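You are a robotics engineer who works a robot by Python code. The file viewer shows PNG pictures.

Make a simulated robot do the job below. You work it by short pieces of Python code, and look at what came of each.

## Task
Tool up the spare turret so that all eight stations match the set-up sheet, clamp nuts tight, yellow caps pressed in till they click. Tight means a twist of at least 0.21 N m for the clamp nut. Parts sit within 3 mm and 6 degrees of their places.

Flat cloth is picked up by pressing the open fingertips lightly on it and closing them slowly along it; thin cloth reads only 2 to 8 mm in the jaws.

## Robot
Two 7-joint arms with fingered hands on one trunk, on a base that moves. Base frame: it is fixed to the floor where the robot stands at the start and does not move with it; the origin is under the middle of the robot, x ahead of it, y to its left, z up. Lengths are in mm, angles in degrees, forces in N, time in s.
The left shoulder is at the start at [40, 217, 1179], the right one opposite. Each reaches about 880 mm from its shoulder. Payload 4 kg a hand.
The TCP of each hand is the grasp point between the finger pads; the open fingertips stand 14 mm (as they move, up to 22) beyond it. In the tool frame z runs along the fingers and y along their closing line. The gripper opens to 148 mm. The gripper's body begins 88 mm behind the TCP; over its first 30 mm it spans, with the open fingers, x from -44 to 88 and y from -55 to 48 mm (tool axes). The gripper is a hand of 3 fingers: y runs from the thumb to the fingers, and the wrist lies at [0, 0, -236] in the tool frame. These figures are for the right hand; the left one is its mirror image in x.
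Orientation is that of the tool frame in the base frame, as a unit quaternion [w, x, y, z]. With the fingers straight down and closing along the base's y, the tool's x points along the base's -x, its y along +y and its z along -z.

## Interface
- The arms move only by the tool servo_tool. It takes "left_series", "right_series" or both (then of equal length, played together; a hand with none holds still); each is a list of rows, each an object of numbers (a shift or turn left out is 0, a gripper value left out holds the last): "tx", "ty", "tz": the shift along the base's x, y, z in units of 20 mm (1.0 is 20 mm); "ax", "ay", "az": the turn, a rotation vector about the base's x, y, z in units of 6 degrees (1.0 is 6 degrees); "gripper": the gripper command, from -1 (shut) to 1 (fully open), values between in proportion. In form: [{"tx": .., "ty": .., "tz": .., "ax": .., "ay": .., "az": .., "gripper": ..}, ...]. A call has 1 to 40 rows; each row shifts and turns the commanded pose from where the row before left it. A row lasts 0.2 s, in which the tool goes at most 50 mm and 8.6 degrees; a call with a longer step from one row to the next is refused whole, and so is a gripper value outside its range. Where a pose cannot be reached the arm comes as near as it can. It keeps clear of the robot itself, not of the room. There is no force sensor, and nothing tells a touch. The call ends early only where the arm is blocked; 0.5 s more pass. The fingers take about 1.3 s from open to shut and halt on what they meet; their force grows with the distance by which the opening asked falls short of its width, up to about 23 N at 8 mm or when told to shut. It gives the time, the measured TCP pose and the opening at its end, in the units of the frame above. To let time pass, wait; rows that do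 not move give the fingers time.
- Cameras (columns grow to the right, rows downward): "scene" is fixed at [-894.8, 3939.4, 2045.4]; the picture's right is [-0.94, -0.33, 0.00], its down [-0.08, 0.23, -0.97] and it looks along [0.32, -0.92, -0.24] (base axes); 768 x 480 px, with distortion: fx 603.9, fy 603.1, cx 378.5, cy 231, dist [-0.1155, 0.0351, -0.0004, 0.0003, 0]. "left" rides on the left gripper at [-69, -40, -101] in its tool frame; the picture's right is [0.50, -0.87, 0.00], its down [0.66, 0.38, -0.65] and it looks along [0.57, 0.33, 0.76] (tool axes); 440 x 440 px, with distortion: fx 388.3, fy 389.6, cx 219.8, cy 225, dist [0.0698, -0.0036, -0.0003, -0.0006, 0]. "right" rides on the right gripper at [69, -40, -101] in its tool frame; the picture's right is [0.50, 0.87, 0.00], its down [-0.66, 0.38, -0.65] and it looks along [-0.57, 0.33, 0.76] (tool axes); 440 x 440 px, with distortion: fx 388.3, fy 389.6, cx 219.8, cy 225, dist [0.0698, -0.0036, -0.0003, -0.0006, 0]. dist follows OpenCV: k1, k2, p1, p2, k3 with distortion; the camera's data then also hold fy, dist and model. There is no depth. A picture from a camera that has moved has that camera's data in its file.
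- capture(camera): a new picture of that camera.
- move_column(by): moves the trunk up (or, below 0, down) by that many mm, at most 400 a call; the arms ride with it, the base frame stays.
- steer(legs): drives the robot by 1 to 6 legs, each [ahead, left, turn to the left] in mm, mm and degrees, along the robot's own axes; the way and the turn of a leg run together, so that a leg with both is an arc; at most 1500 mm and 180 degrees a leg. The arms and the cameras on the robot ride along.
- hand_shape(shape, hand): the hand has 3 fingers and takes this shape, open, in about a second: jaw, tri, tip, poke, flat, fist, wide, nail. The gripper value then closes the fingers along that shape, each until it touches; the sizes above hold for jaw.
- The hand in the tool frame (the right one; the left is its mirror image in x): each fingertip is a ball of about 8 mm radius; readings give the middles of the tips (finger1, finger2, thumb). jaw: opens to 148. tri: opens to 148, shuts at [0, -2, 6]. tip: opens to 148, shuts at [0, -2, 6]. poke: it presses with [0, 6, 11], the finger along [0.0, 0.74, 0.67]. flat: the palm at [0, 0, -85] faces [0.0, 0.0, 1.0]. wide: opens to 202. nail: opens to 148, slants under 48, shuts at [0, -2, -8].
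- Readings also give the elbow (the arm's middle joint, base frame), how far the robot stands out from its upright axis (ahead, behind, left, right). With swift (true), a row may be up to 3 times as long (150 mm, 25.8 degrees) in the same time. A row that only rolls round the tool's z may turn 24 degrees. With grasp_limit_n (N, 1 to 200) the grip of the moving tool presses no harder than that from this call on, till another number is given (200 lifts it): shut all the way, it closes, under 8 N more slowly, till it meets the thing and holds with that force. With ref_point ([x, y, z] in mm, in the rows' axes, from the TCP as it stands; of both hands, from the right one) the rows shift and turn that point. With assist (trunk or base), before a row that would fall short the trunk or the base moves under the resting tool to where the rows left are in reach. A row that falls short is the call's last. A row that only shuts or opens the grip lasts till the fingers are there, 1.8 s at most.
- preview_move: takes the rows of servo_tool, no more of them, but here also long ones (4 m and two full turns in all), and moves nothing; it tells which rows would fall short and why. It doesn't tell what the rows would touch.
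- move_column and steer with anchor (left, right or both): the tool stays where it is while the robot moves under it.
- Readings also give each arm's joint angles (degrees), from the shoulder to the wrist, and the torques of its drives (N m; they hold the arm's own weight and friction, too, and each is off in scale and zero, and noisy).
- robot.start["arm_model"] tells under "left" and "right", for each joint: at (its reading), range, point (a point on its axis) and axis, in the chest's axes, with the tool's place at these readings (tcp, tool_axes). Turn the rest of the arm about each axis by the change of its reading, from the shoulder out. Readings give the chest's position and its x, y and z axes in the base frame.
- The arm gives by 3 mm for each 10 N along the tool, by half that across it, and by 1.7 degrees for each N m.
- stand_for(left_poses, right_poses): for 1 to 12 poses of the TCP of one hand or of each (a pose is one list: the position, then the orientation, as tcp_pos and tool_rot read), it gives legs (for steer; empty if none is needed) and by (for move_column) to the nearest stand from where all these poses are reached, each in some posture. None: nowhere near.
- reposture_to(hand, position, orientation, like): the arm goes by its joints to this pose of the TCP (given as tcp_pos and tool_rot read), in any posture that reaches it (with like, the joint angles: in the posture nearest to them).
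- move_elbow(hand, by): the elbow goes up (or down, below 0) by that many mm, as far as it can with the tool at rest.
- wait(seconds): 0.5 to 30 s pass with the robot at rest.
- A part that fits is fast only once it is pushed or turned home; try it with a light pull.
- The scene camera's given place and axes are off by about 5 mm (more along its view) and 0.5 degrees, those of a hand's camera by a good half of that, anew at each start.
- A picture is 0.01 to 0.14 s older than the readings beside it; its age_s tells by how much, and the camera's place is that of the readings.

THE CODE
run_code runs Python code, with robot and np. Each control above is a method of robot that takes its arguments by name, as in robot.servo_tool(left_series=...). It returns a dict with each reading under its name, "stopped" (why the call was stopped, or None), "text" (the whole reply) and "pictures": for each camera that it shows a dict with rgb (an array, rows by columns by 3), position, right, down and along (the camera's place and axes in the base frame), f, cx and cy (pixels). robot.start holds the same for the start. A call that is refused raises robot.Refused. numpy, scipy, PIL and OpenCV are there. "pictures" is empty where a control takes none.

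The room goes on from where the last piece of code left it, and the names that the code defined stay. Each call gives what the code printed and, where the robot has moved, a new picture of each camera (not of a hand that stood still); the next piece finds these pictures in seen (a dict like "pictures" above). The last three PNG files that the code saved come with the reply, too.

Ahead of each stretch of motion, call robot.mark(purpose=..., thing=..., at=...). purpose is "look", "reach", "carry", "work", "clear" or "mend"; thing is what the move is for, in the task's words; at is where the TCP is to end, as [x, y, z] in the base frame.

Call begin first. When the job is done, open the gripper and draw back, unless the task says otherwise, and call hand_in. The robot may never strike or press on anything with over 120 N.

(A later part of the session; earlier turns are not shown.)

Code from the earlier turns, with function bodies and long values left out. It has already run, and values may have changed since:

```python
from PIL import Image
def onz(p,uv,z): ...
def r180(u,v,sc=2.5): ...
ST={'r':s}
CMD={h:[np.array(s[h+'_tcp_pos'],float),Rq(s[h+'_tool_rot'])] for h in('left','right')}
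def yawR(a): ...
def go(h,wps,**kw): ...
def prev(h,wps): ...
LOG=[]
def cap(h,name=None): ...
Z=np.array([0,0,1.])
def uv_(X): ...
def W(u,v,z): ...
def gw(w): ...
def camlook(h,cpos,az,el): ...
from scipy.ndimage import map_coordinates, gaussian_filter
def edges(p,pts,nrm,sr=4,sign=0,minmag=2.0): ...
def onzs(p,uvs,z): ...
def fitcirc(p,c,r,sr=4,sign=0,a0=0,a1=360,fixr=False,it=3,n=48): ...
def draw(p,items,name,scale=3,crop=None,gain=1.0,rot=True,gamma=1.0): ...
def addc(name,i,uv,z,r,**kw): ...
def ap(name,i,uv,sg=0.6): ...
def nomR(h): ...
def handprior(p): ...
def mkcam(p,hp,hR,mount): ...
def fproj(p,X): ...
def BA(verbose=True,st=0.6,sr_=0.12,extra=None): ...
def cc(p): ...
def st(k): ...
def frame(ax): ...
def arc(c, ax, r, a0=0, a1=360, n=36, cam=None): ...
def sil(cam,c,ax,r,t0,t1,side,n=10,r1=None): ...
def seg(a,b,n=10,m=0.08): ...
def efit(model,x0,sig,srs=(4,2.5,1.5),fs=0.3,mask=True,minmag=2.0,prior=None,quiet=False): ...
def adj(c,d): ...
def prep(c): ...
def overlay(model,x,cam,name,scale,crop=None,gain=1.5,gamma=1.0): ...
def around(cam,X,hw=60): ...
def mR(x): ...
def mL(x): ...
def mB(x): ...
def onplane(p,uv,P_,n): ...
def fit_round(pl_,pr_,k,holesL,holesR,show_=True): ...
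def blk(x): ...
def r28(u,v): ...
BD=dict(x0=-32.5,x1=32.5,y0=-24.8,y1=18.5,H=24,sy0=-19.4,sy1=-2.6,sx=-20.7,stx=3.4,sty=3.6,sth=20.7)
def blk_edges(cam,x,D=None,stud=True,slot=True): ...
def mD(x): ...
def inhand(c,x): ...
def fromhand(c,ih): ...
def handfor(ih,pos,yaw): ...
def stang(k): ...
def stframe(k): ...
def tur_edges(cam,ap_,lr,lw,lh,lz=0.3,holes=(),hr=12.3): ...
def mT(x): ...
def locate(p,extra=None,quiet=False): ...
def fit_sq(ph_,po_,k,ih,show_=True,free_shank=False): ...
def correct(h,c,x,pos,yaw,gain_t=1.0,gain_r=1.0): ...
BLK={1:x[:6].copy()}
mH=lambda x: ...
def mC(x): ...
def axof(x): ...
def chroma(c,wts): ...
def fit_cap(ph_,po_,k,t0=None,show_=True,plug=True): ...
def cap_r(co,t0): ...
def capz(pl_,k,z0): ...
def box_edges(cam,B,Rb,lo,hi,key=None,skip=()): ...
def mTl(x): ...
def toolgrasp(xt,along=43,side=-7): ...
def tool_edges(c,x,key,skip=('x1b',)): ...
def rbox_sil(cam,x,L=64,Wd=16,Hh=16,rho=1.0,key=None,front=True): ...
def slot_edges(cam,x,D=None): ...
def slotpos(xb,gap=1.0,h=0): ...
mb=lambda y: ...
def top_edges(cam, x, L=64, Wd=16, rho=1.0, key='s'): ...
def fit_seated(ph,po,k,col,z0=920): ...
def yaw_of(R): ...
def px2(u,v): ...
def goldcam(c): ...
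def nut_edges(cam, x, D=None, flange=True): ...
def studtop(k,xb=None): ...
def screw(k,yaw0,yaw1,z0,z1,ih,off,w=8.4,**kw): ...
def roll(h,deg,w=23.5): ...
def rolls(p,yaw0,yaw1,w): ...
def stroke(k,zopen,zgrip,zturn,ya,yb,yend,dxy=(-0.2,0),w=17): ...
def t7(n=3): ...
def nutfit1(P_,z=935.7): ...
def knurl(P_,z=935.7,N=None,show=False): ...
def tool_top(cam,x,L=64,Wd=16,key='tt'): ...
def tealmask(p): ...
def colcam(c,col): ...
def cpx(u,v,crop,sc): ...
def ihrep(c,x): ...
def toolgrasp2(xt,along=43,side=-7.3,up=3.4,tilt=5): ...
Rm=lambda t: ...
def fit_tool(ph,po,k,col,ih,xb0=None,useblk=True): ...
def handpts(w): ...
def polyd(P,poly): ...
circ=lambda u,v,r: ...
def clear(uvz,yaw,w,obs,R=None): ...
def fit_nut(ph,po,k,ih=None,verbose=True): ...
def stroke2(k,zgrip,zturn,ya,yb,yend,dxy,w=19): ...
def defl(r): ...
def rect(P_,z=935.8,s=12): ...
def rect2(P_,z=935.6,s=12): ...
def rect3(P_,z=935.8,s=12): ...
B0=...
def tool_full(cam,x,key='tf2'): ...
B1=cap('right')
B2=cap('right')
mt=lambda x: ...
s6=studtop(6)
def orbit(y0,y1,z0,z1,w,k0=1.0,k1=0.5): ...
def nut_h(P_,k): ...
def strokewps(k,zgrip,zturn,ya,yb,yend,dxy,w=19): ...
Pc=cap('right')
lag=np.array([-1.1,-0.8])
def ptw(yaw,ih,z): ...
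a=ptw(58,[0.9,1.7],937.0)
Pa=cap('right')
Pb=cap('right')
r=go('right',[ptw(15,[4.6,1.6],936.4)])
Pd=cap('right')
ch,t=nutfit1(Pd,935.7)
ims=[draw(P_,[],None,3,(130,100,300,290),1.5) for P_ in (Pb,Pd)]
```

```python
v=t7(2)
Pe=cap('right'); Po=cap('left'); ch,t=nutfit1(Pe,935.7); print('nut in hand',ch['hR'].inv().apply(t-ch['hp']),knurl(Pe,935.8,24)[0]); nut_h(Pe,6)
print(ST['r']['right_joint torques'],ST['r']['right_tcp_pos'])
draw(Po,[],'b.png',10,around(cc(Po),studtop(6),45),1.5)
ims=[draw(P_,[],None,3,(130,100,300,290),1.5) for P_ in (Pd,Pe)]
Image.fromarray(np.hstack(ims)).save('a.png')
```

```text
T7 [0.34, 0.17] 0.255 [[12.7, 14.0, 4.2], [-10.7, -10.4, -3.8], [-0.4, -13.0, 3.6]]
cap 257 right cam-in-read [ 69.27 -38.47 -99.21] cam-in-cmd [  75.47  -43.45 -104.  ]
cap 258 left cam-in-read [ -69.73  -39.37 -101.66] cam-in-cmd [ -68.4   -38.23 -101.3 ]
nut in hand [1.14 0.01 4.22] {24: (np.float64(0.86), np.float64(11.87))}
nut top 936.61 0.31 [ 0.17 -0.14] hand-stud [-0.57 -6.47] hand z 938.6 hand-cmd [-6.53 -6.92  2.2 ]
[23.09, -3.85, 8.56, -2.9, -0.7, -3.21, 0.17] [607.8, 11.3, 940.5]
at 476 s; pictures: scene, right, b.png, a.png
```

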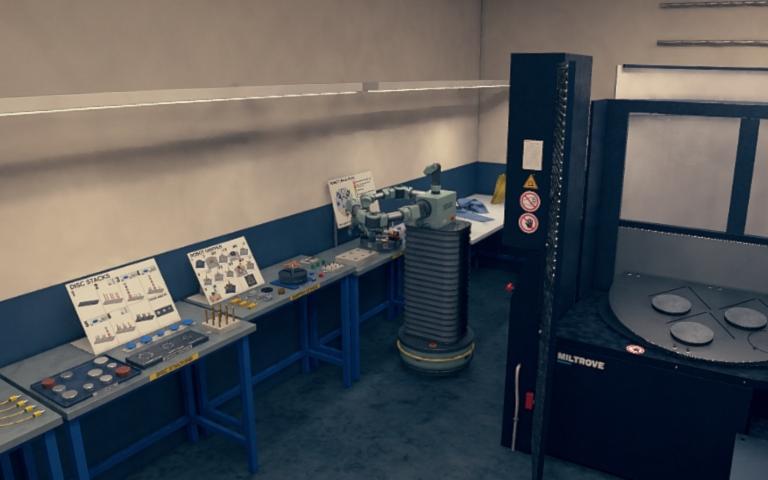

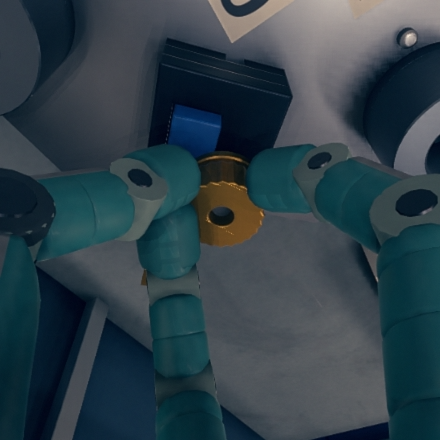

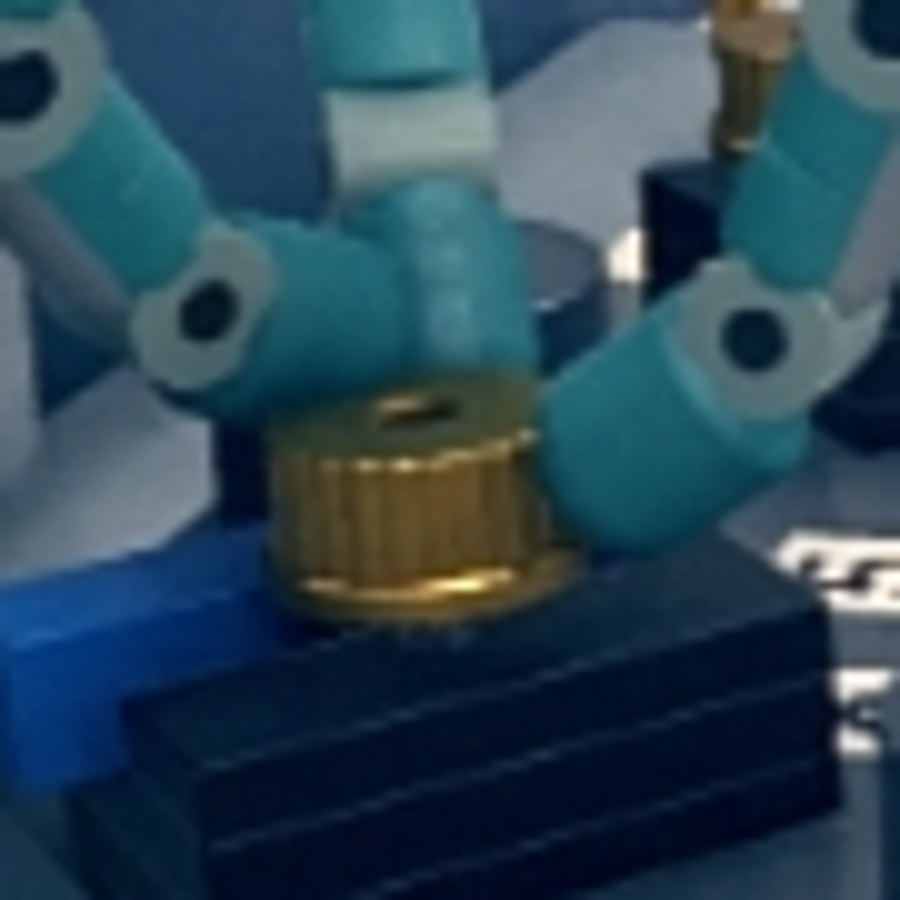

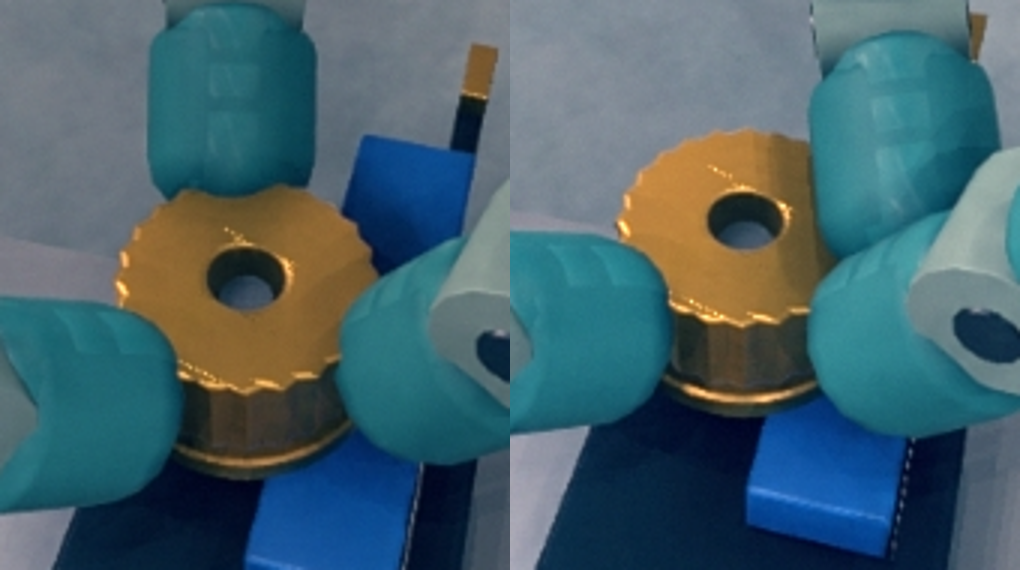

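```python
robot.mark(purpose='clear',thing='clamp nut at station 6',at=np.r_[s6[:2],975].round(0).tolist())
r=go('right',[dict(g=gw(46),n=1)])
Pf=cap('right'); print(knurl(Pf,935.6,24)[0]); nut_h(Pf,6)
ims=[draw(P_,[],None,4,(130,100,300,290),1.5) for P_ in (Pd,Pf)]
Image.fromarray(np.hstack(ims)).save('a.png')
a=rect2(Pd,935.6);b=rect2(Pf,935.6);c_=rect2(Pb,935.6)
Image.fromarray(np.hstack([c_,a,b]).astype(np.uint8)).resize((1620,540),Image.BICUBIC).save('b.png')
```

```text
right t 477.8 pos [611.   16.8 941.4] err [-1.95 -1.7   5.  ] roterr [-0.1  -0.13 -0.3 ] w 47.1 stop None
   J [94.8, -4.3, -99.4, 63.6, -112.6, 100.3, 98.3] T [21.34, -0.19, 4.93, -1.51, 0.1, -0.09, -0.05]
cap 259 right cam-in-read [ 68.58 -38.42 -97.43] cam-in-cmd [  71.27  -38.98 -102.4 ]
{24: (np.float64(0.99), np.float64(4.8))}
nut top 936.3 0.24 [ 0.16 -0.12] hand-stud [ 4.52 -0.71] hand z 939.36 hand-cmd [-1.44 -1.15  2.96]
at 478 s; pictures: scene, right, a.png, b.png
```

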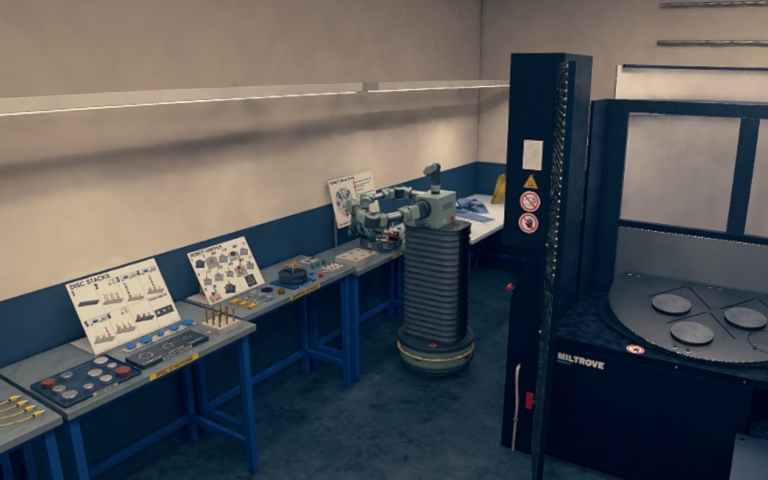

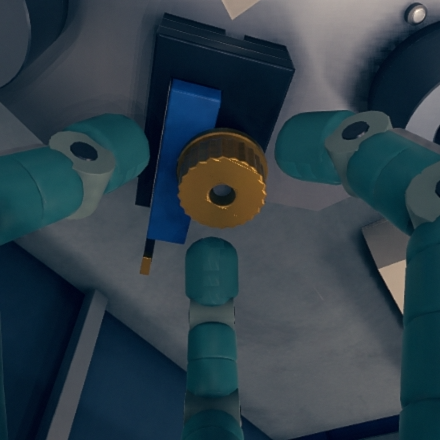

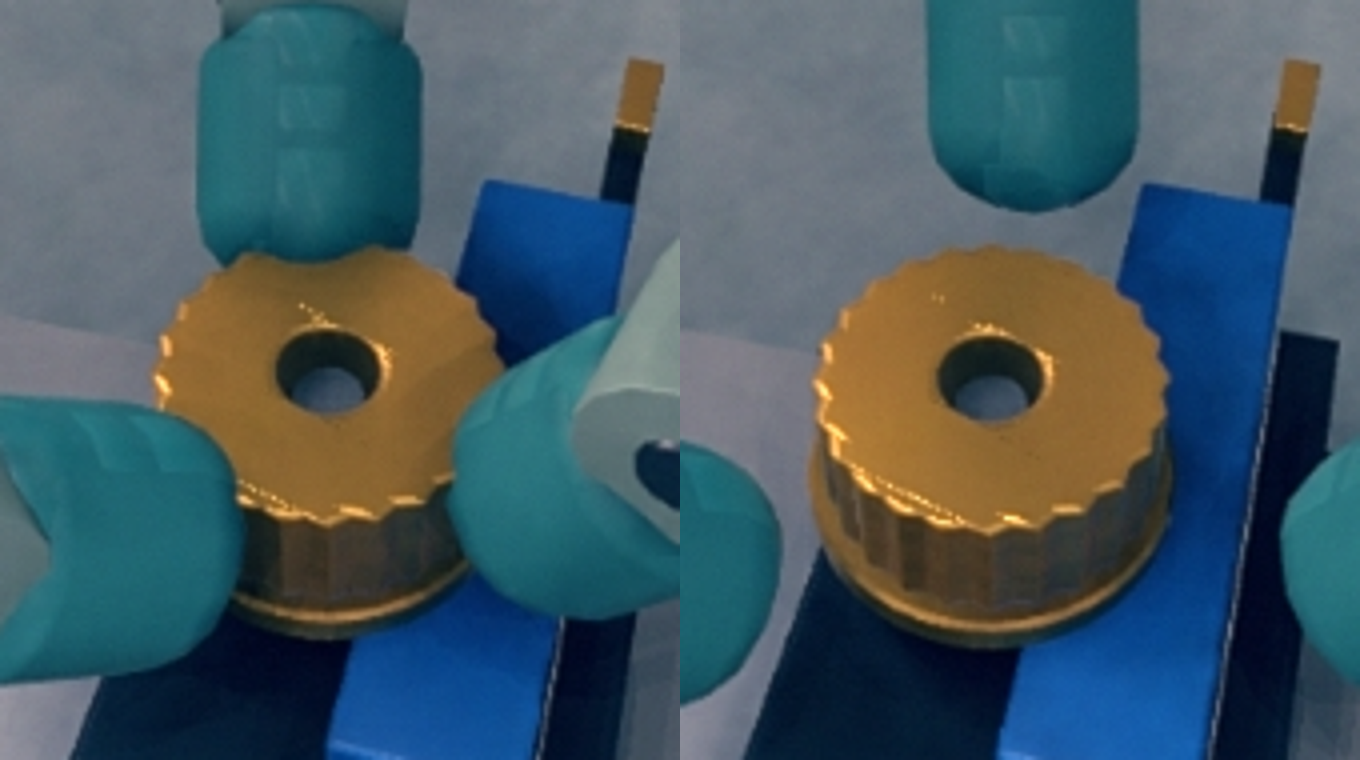

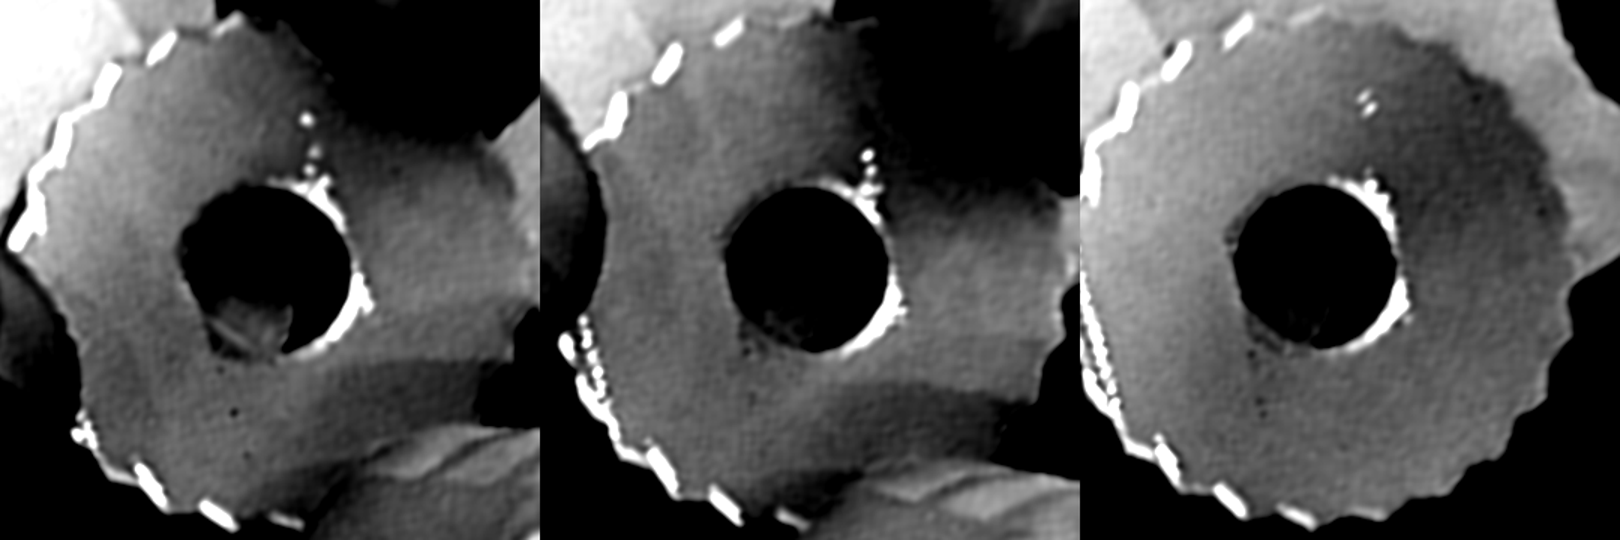

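```python
def yelcam(c):
    q=dict(c);im=c['rgb'].astype(float);ch_=(im[...,0]+im[...,1])/2-im[...,2]
    q['f32']=np.dstack([gaussian_filter(ch_,0.5)]*3);q['teal']=tealmask(c);return q
def capm(cam,x):
    t=np.array(x[:3]);ax=axof(x[3:5]) if len(x)>3 else Z
    return [(cam,arc(t,ax,16.5,130,230,16,cam=cam)),(cam,arc(t-ax*1.5,ax,18,85,115,6,cam=cam)),(cam,arc(t-ax*1.5,ax,18,245,275,6,cam=cam)),(cam,arc(t-ax*10,ax,18,-35,35,16,cam=cam))]
c2=onz(cc(B0),r180(680,228,2.2),840.4); print(c2,uv_(c2))
for P_ in (B0,B1,B2):
    ch=prep(cc(P_)); y,sd=efit(lambda y:capm(ch,y),c2,[4,4,.3],srs=(6,3,1.5),quiet=True,mask=False); print(y,sd,uv_(y))
def circ(u,v,r,n=18): return [(u+r*np.cos(a),v+r*np.sin(a)) for a in np.linspace(0,2*np.pi,n,endpoint=False)]
def uvp(X): return tuple(uv_(np.r_[X[:2],0])[:2])
def blkpoly(k):
    f=blk(BLK[k]); return [uvp(f([a,b,0])) for a,b in ((BD['x0'],BD['y0']),(BD['x1'],BD['y0']),(BD['x1'],BD['y1']),(BD['x0'],BD['y1']))]
def toolpoly(k):
    f=blk(BLK[k]); return [uvp(f([a,b,0])) for a,b in ((-24.1,-19),(64,-19),(64,-1.9),(-24.1,-1.9))]
TO={}
for k in (1,4,6):
    TO['blk%d'%k]=(blkpoly(k),0,912.8); TO['tool%d'%k]=(toolpoly(k),0,921); TO['nut%d'%k]=(circ(*uvp(studtop(k)),16),0,936)
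for k in (2,5,7): TO['rb%d'%k]=(circ(*uvp(st(k)),24),0,924.3)
tc=np.array([513.75,-43.5,888.35]); d3=(tc-st(3))/np.linalg.norm(tc-st(3)); pin3=st(3)+30*d3
O3={k:TO[k] for k in ('blk4','tool4','nut4','rb2')}; O3['pin']=(circ(*uvp(pin3),3),0,894.4)
print(O3['tool4'][0])
for yw in range(-50,10,8): print(yw,clear(np.r_[uvp(st(3)),906],yw,44,O3))
```

```text
[ 300.99 -476.24  840.4 ] [ 402.47 -394.22  840.4 ]
[ 299.73 -476.82  840.75] [0.31 0.24 0.27] [ 401.38 -395.08  840.75]
[ 301.22 -476.59  840.82] [0.38 0.28 0.26] [ 402.78 -394.51  840.82]
[ 298.56 -477.72  840.71] [0.28 0.23 0.28] [ 400.46 -396.23  840.71]
[(np.float64(558.2903485793149), np.float64(-0.015686113163724258)), (np.float64(620.0752945844271), np.float64(-62.818794691842996)), (np.float64(632.2652282586089), np.float64(-50.82648394624232)), (np.float64(570.4802822534966), np.float64(11.976624632436904))]
-50 {'blk4': 17.7, 'tool4': 20.6, 'nut4': 23.2, 'rb2': 26.3, 'pin': -2.4}
-42 {'blk4': 14.3, 'tool4': 16.5, 'nut4': 17.7, 'rb2': 19.9, 'pin': 1.8}
-34 {'blk4': 11.1, 'tool4': 13.0, 'nut4': 13.0, 'rb2': 14.3, 'pin': 5.4}
-26 {'blk4': 8.8, 'tool4': 10.4, 'nut4': 11.5, 'rb2': 10.4, 'pin': 9.2}
-18 {'blk4': 7.5, 'tool4': 8.9, 'nut4': 11.1, 'rb2': 7.8, 'pin': 13.1}
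-10 {'blk4': 6.9, 'tool4': 8.5, 'nut4': 11.9, 'rb2': 7.4, 'pin': 13.5}
-2 {'blk4': 6.6, 'tool4': 8.9, 'nut4': 15.1, 'rb2': 7.6, 'pin': 9.6}
6 {'blk4': 6.7, 'tool4': 9.7, 'nut4': 20.3, 'rb2': 8.0, 'pin': 5.8}
at 478 s; pictures: none, as the robot has not moved
```

```python
c2=np.array([299.8,-477.0,840.5]); p0=CMD['right'][0]
hov=np.r_[c2[:2],866]
wps=[dict(p=p0+[-1,0,22],v=15),dict(p=p0+[-10,-12,52],v=30),dict(p=W(490,-120,985),R=yawR(-5),g=gw(47)),dict(p=hov+[10,22,40],R=yawR(-24)),dict(p=hov,v=20)]
rr=prev('right',wps)
if 'every row is in reach' in rr['text']:
    robot.mark(purpose='reach',thing='yellow cap for station 3',at=[300,-477,843])
    r=go('right',wps,grasp_limit_n=12)
    C0=cap('right'); ch=prep(cc(C0)); m=lambda y:capm(ch,y)
    y=c2.copy()
    for i in range(2): y,sd=efit(m,y,[4,4,.3],srs=(8,3,1.5),mask=False,prior=c2)
    print(y,sd,y-ch['hp'],ch['hp']-CMD['right'][0])
    overlay(m,y,ch,'a.png',2.2)
```

```text
22 every row is in reach
right fingertips at the last pose, as now bent (base frame): [[282.0, -452.0, 864.0], [329.0, -476.0, 864.0], [287.0, -506.0, 864.0]]
right t 483.5 pos [ 300.3 -477.4  869.5] err [ 0.5 -0.4  3.5] roterr [-0.2   0.16 -0.24] w 47.7 stop None
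   J [90.1, 85.1, -104.7, 115.0, -123.7, 91.6, 104.5] T [8.76, -0.13, 5.93, 0.25, 0.05, -0.03, -0.08]
cap 260 right cam-in-read [ 70.54 -39.6  -99.85] cam-in-cmd [  69.97  -39.04 -103.6 ]
  fit n/med [(1, 1.04, 1.04), (6, 0.43, 0.43), (6, 0.66, 0.66), (16, -0.0, 0.08)]
  fit n/med [(1, 1.04, 1.04), (6, 0.43, 0.43), (6, 0.66, 0.66), (16, -0.0, 0.08)]
[ 299.65 -476.91  840.82] [0.13 0.08 0.28] [ -0.04  -0.09 -28.12] [-0.11  0.18  2.94]
at 484 s; pictures: scene, right, a.png
```

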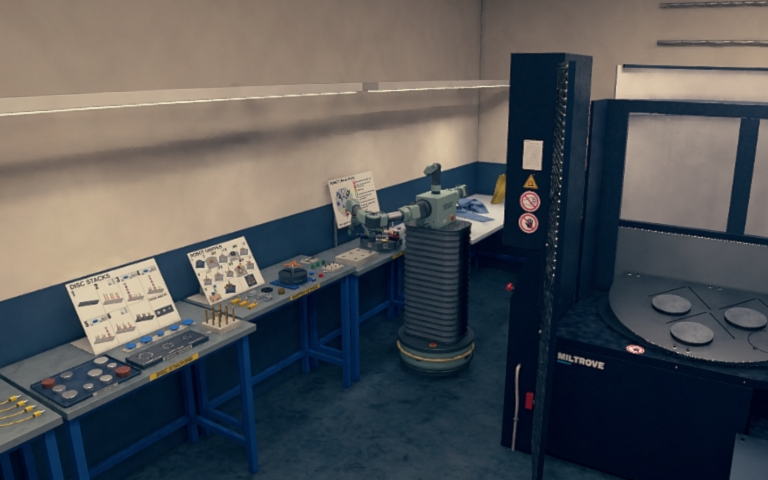

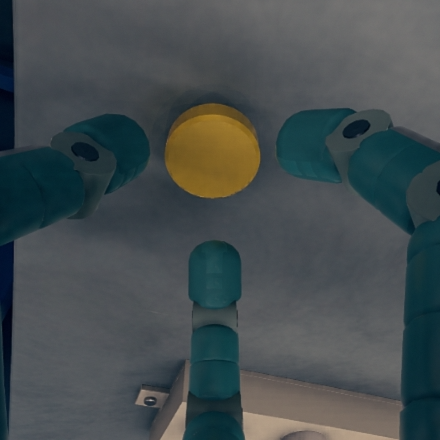

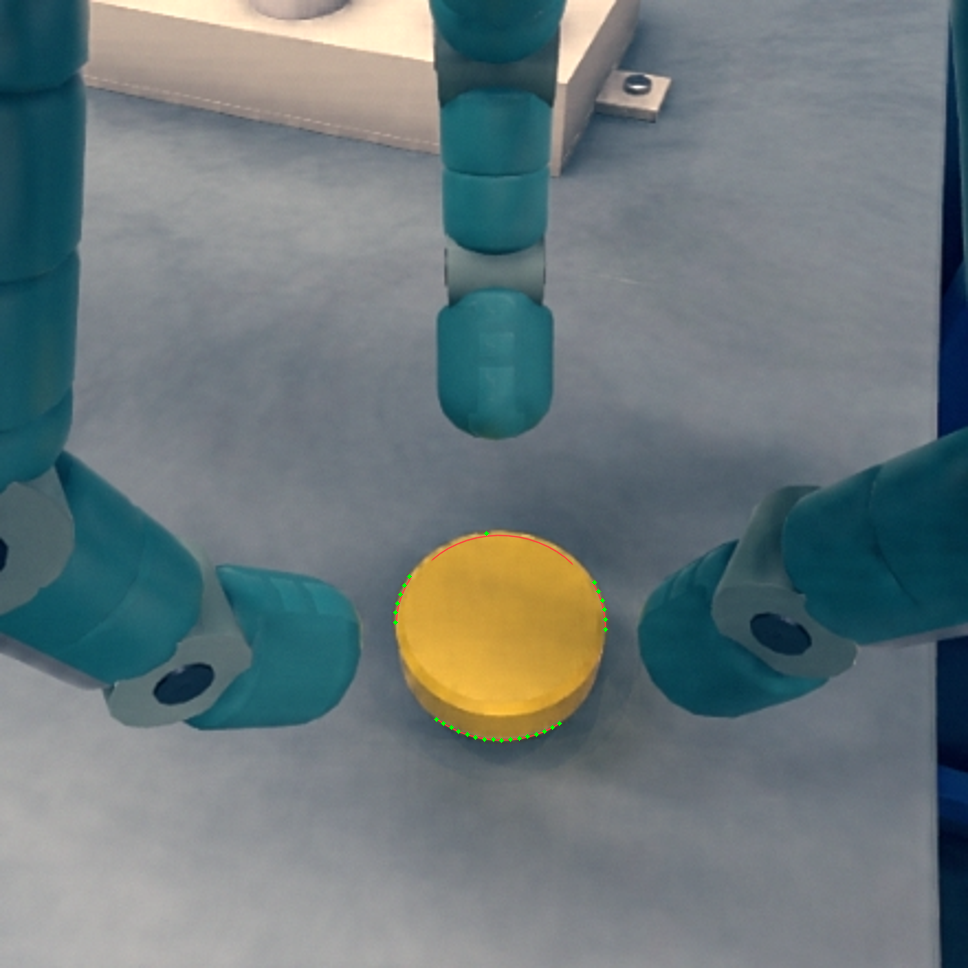

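```python
CMD['right'][0]=CMD['right'][0]+[0,0,2.3]   # the readings have run 2-3 mm over my book-keeping for a while
pg=np.array([299.9,-477.1,842.6])
r=go('right',[dict(p=pg+[0,0,8],v=10),dict(p=pg,v=5),dict(n=1),dict(g=-1,n=1)],grasp_limit_n=12); print(r['right_fingertips'])
C1=cap('right'); ch=prep(cc(C1)); m=lambda y:capm(ch,y)
y,sd=efit(m,[299.7,-476.9,840.6,0,0],[2,2,1,.7,.7],srs=(5,3,1.5),mask=True); IHC=ch['hR'].inv().apply(y[:3]-ch['hp']); print(y,sd,IHC,ch['hp']-CMD['right'][0])
overlay(m,y,ch,'a.png',4,around(ch,y[:3]-[0,0,6],110))
```

```text
right t 486.1 pos [ 299.2 -478.4  844.7] err [-0.7 -1.3  2.1] roterr [-0.2   0.16 -0.24] w 32.4 stop None
   J [86.6, 84.1, -105.8, 113.6, -123.6, 86.2, 106.8] T [7.93, 0.13, 5.64, 0.07, 0.1, -0.11, -0.05]
[[20.5, 10.7, 5.5], [-20.5, 12.0, 5.4], [0.2, -23.0, 4.8]]
cap 261 right cam-in-read [ 68.53 -39.68 -99.25] cam-in-cmd [  68.69  -40.44 -101.6 ]
  fit n/med [(9, 0.61, 0.61), (6, -0.07, 0.07), (6, -0.03, 0.1), (16, 0.04, 0.07)]
[ 299.16 -477.8   842.6    -0.84   -0.15] [0.13 0.08 0.22 0.57 0.56] [0.55 0.2  1.32] [-0.31 -1.11  1.32]
at 486 s; pictures: scene, right, a.png
```

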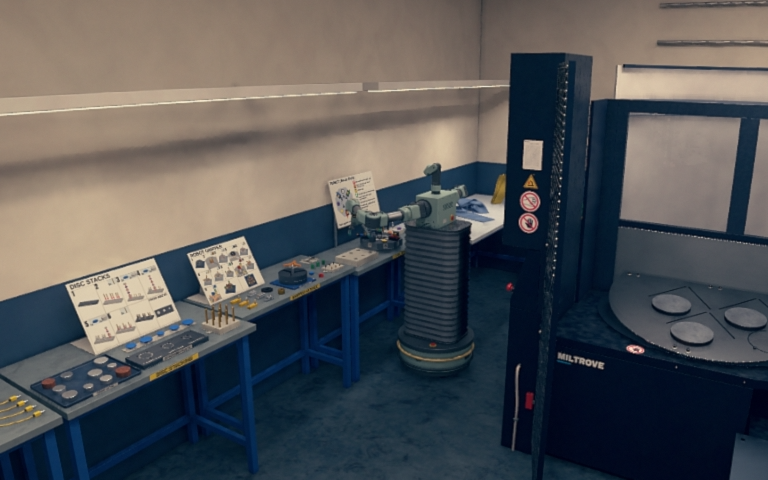

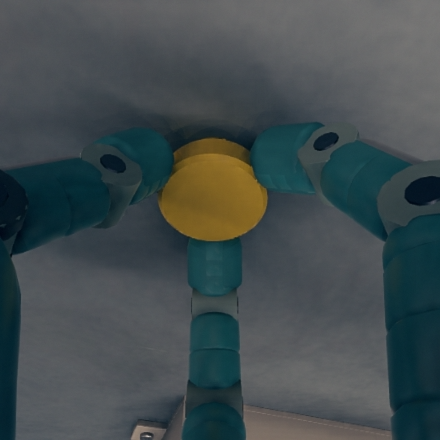

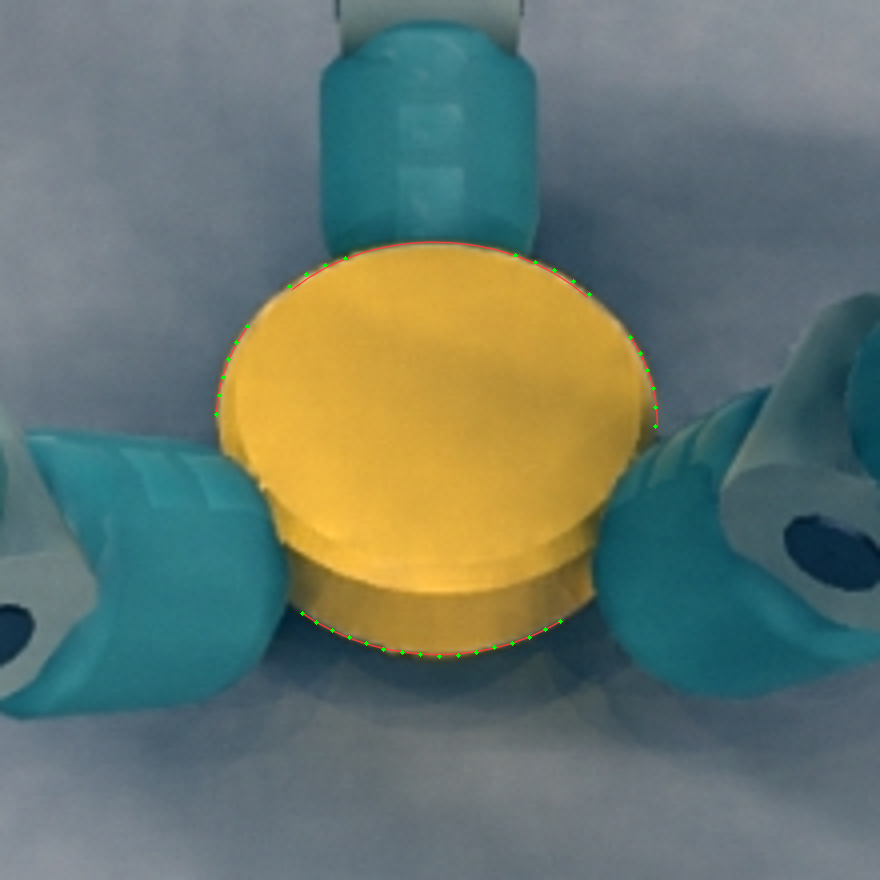

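```python
ph=np.r_[st(3)[:2]+[0.2,0.5],921.0]
wps=[dict(p=pg+[0,0,16],v=8),dict(p=pg+[20,35,70],v=35),dict(p=W(500,-130,950)),dict(p=ph+[-3,-12,14],v=30),dict(p=ph,v=10)]
rr=prev('right',wps)
if 'every row is in reach' in rr['text']:
    robot.mark(purpose='carry',thing='yellow cap to station 3',at=np.r_[st(3)[:2],906].round(0).tolist())
    r=go('right',wps); print(r['right_fingertips'])
    Ph=cap('right'); Po=cap('left')
    ch=locate(Ph); overlay(*locate.last,ch,'c.png',2.4)
    x,d,ch=fit_cap(Ph,Po,3)
```

```text
16 every row is in reach
right fingertips at the last pose, as now bent (base frame): [[473.0, -134.0, 917.0], [511.0, -150.0, 917.0], [478.0, -173.0, 917.0]]
right t 490.6 pos [ 485.3 -152.1  922.1] err [-2.31 -0.23  1.1 ] roterr [-0.2   0.16 -0.24] w 32.7 stop None
   J [91.2, 30.4, -94.7, 109.2, -123.1, 103.8, 147.2] T [18.44, -0.1, 6.02, -0.59, 0.16, -0.1, -0.09]
[[20.5, 10.7, 5.5], [-20.0, 11.9, 5.2], [0.2, -23.0, 4.8]]
cap 262 right cam-in-read [  69.58  -40.04 -100.35] cam-in-cmd [  71.64  -40.46 -101.7 ]
cap 263 left cam-in-read [ -70.11  -38.65 -102.65] cam-in-cmd [ -70.02  -40.42 -102.04]
locate right [0.86, -1.32, 0.68, -0.02, -0.01, 0.08] sd [0.1, 0.07, 0.13] n 71 hand-cmd [-1.74 -1.4   1.44]
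locate right [0.86, -1.32, 0.68, -0.02, -0.01, 0.08] sd [0.1, 0.07, 0.13] n 71 hand-cmd [-1.74 -1.4   1.44]
locate left [-0.15, 1.05, -0.49, -0.12, 0.19, -0.05] sd [0.35, 0.27, 0.31] n 212 hand-cmd [ 0.96  1.88 -0.83]
  fit n/med [(15, 0.25, 0.25), (5, -0.04, 0.06), (6, 0.04, 0.13), (16, 0.83, 0.83), (8, -0.37, 0.37), (13, -0.19, 0.26), (10, 0.42, 0.42), (1, -0.1, 0.1), (4, 0.27, 0.27)]
cap [485.69, -153.0, 920.99, -0.18, 0.0] [0.11, 0.07, 0.14, 0.29, 0.44] tip-hole [-1.65 -0.62 10.64] top-hole [-1.72 -0.62 32.64] top-hand [-0.18  0.27 -1.46]
at 491 s; pictures: scene, right, c.png, a.png, b.png
```

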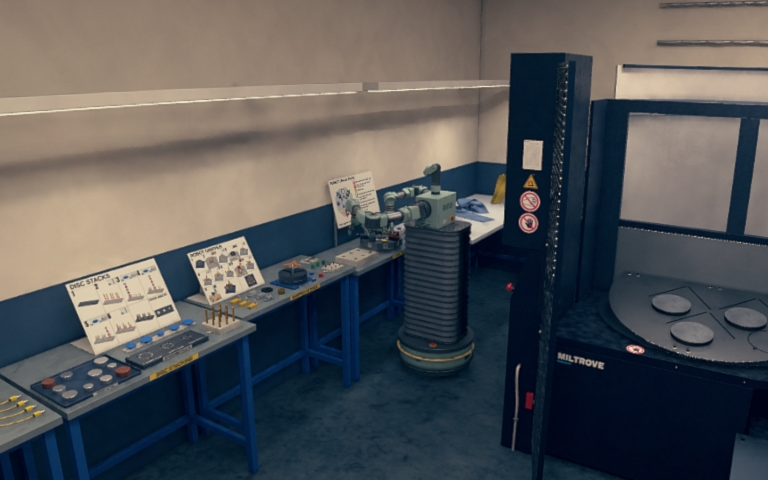

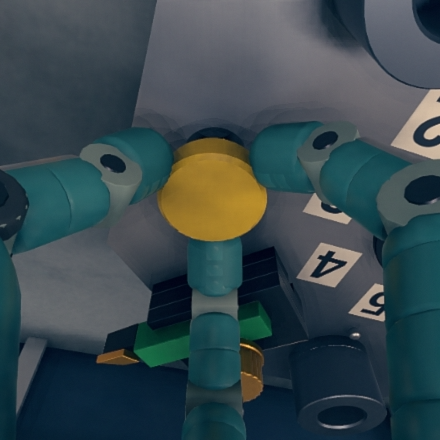

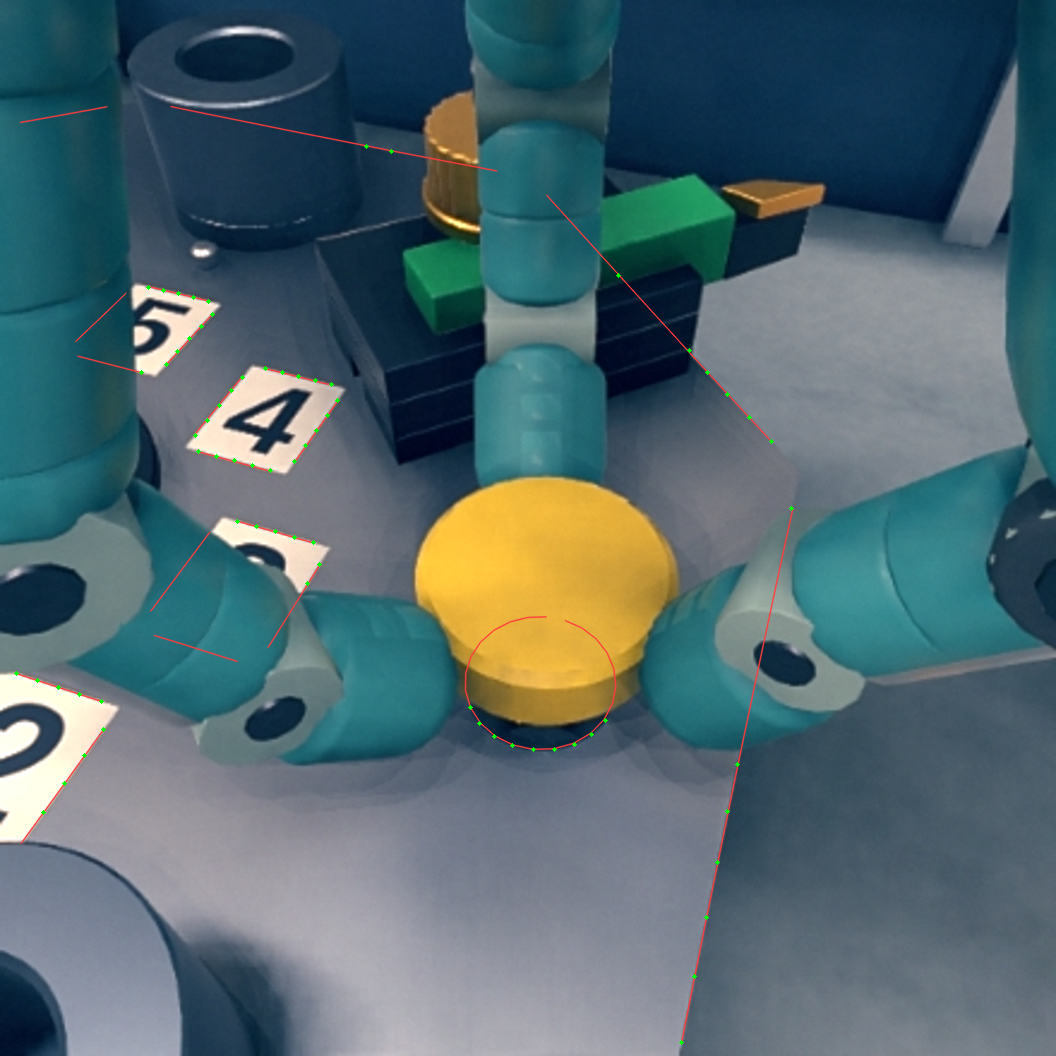

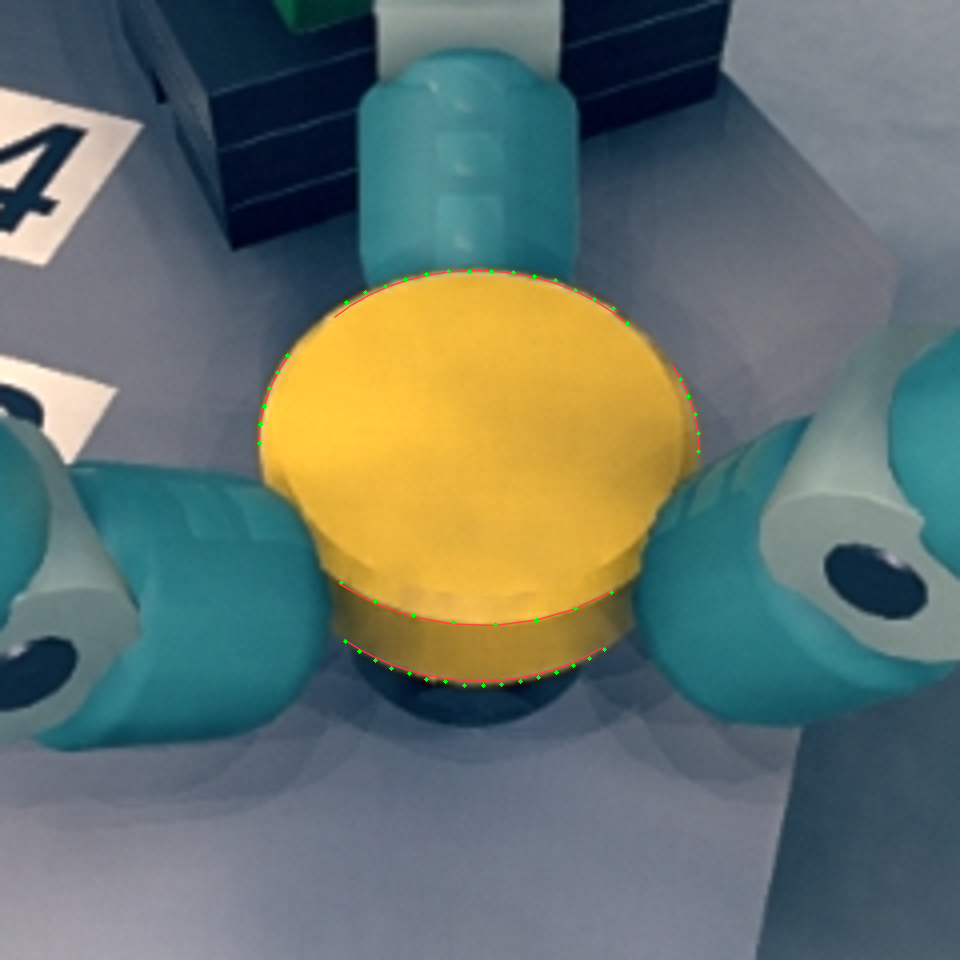

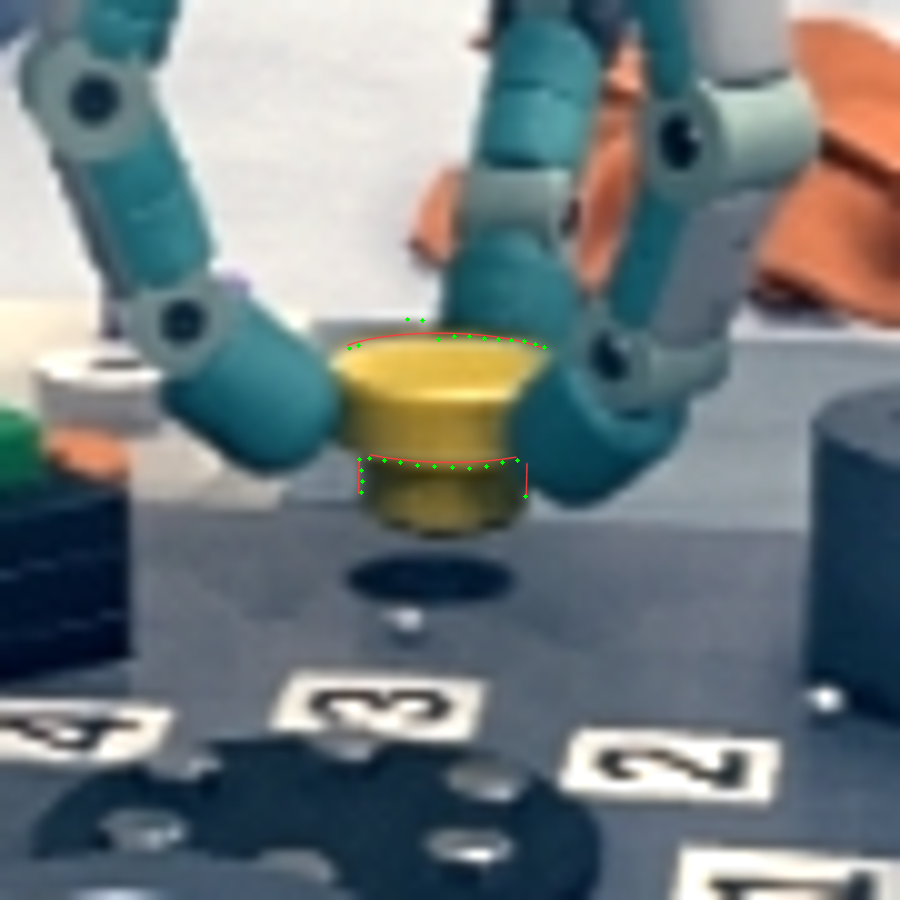

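```python
r=go('right',[dict(p=CMD['right'][0]+[1.3,0.5,-8.4],n=3)])
Ph=cap('right'); Po=cap('left')
x,d,ch=fit_cap(Ph,Po,3)
```

```text
right t 491.6 pos [ 488.3 -152.8  913.7] err [-0.61 -1.43  1.1 ] roterr [-0.2   0.16 -0.24] w 32.9 stop None
   J [90.2, 30.1, -95.1, 108.6, -123.9, 103.0, 147.4] T [18.08, -0.79, 6.09, -0.33, 0.03, -0.18, 0.01]
cap 264 right cam-in-read [ 70.25 -39.03 -99.85] cam-in-cmd [  70.27  -39.85 -101.2 ]
cap 265 left cam-in-read [ -70.11  -38.65 -102.65] cam-in-cmd [ -70.1   -40.57 -102.01]
locate right [-0.09, -0.29, 0.09, -0.03, 0.03, 0.08] sd [0.12, 0.06, 0.12] n 61 hand-cmd [-0.99 -1.02  0.67]
locate left [-0.13, 1.05, -0.45, -0.11, 0.2, -0.05] sd [0.35, 0.28, 0.32] n 204 hand-cmd [ 1.08  1.99 -0.89]
  fit n/med [(15, 0.23, 0.23), (6, -0.01, 0.14), (6, 0.01, 0.16), (16, 0.2, 0.2), (5, -0.94, 0.94), (16, -0.14, 0.19), (10, 0.39, 0.41), (1, -1.05, 1.05), (4, 0.49, 0.49)]
cap [487.85, -152.28, 911.81, -0.47, -0.0] [0.09, 0.07, 0.14, 0.36, 0.48] tip-hole [0.62 0.1  1.46] top-hole [ 0.44  0.1  23.46] top-hand [-0.07  0.12 -1.46]
at 492 s; pictures: scene, right, a.png, b.png
```

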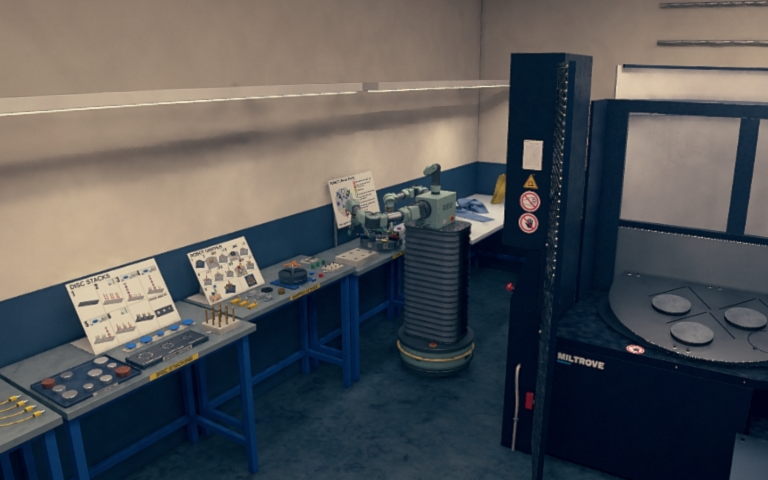

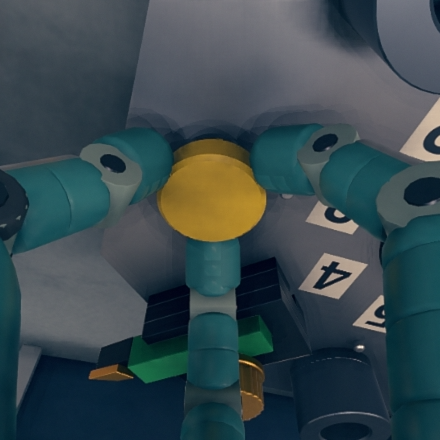

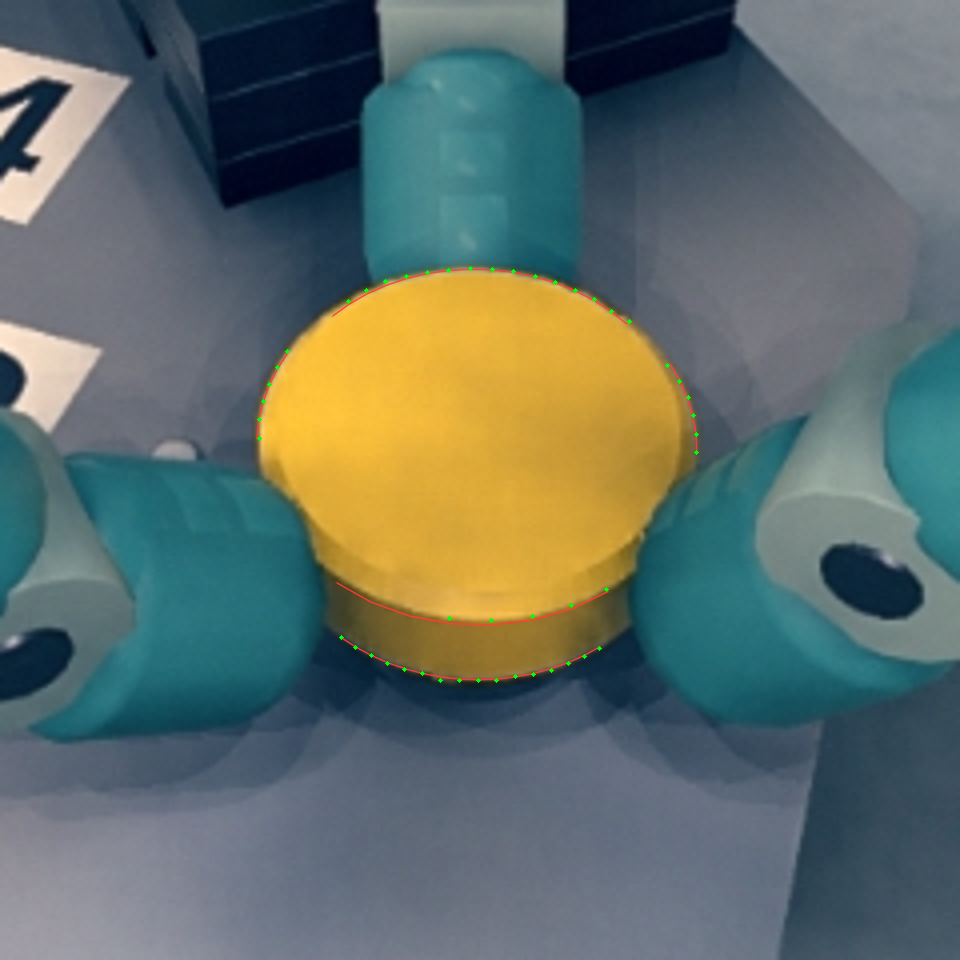

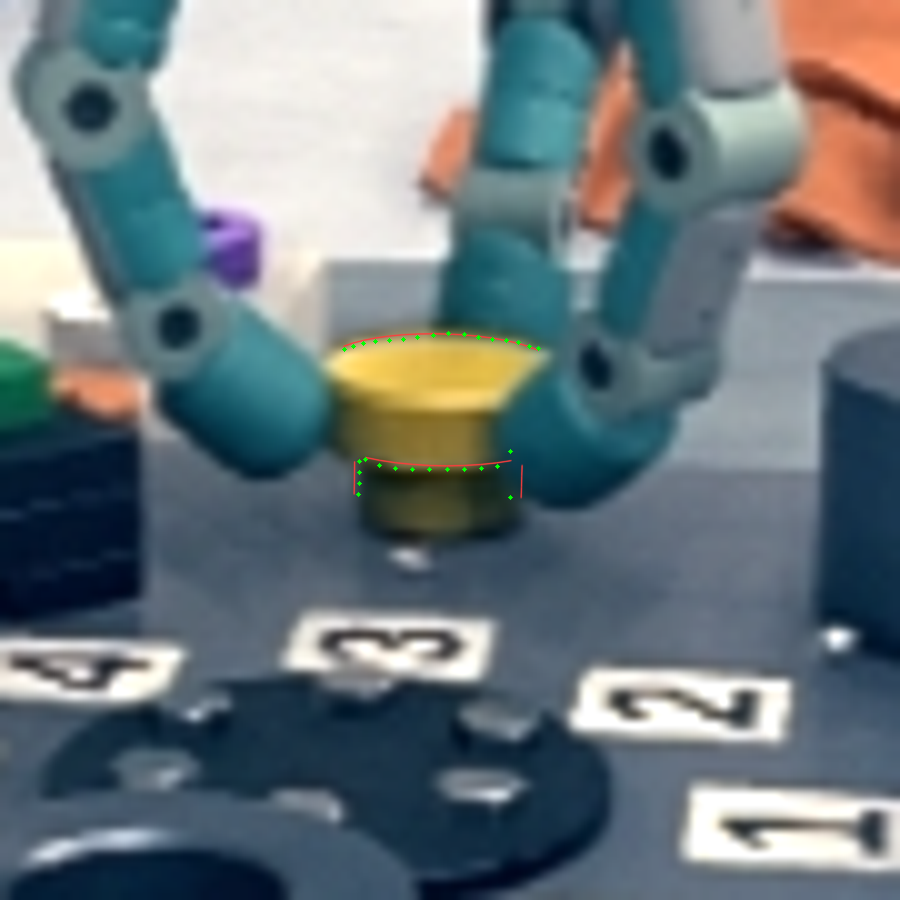

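```python
p3=CMD['right'][0]+[-0.4,-0.1,0]
r=go('right',[dict(p=p3+[0,0,-0.8],n=1),dict(p=p3+[0,0,-7],n=4)]); print(r['right_fingertips'])
Ph=cap('right'); Po=cap('left')
x,d,ch=fit_cap(Ph,Po,3,plug=False)
```

```text
right t 493.0 pos [ 487.6 -153.4  906.3] err [-0.91 -1.93  0.7 ] roterr [-0.22  0.05 -0.24] w 32.3 stop None
   J [89.4, 30.2, -95.3, 108.8, -124.5, 102.5, 147.9] T [17.35, -0.23, 5.32, 0.7, 0.47, 0.08, 0.0]
[[17.7, 11.2, 4.4], [-21.2, 12.6, 5.3], [0.2, -23.0, 4.8]]
cap 266 right cam-in-read [  71.81  -38.24 -100.21] cam-in-cmd [  72.1   -39.68 -101.  ]
cap 267 left cam-in-read [ -70.15  -38.56 -102.64] cam-in-cmd [ -70.02  -40.53 -101.96]
locate right [0.02, -0.58, 0.29, -0.04, 0.03, 0.02] sd [0.18, 0.06, 0.12] n 53 hand-cmd [-1.78 -1.01  0.62]
locate left [-0.25, 1.09, -0.45, -0.1, 0.21, -0.01] sd [0.35, 0.27, 0.32] n 200 hand-cmd [ 1.01  1.93 -0.89]
  fit n/med [(16, 0.2, 0.2), (5, 0.04, 0.04), (6, 0.01, 0.03), (16, 0.62, 0.62), (8, -0.27, 0.27), (16, -0.09, 0.09), (10, 0.57, 0.57)]
cap [486.76, -152.54, 904.85, -0.48, -0.14] [0.1, 0.06, 0.13, 0.27, 0.39] tip-hole [-0.46 -0.11 -5.5 ] top-hole [-0.65 -0.16 16.5 ] top-hand [ 0.03 -0.06 -1.37]
at 493 s; pictures: scene, right, a.png, b.png
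```

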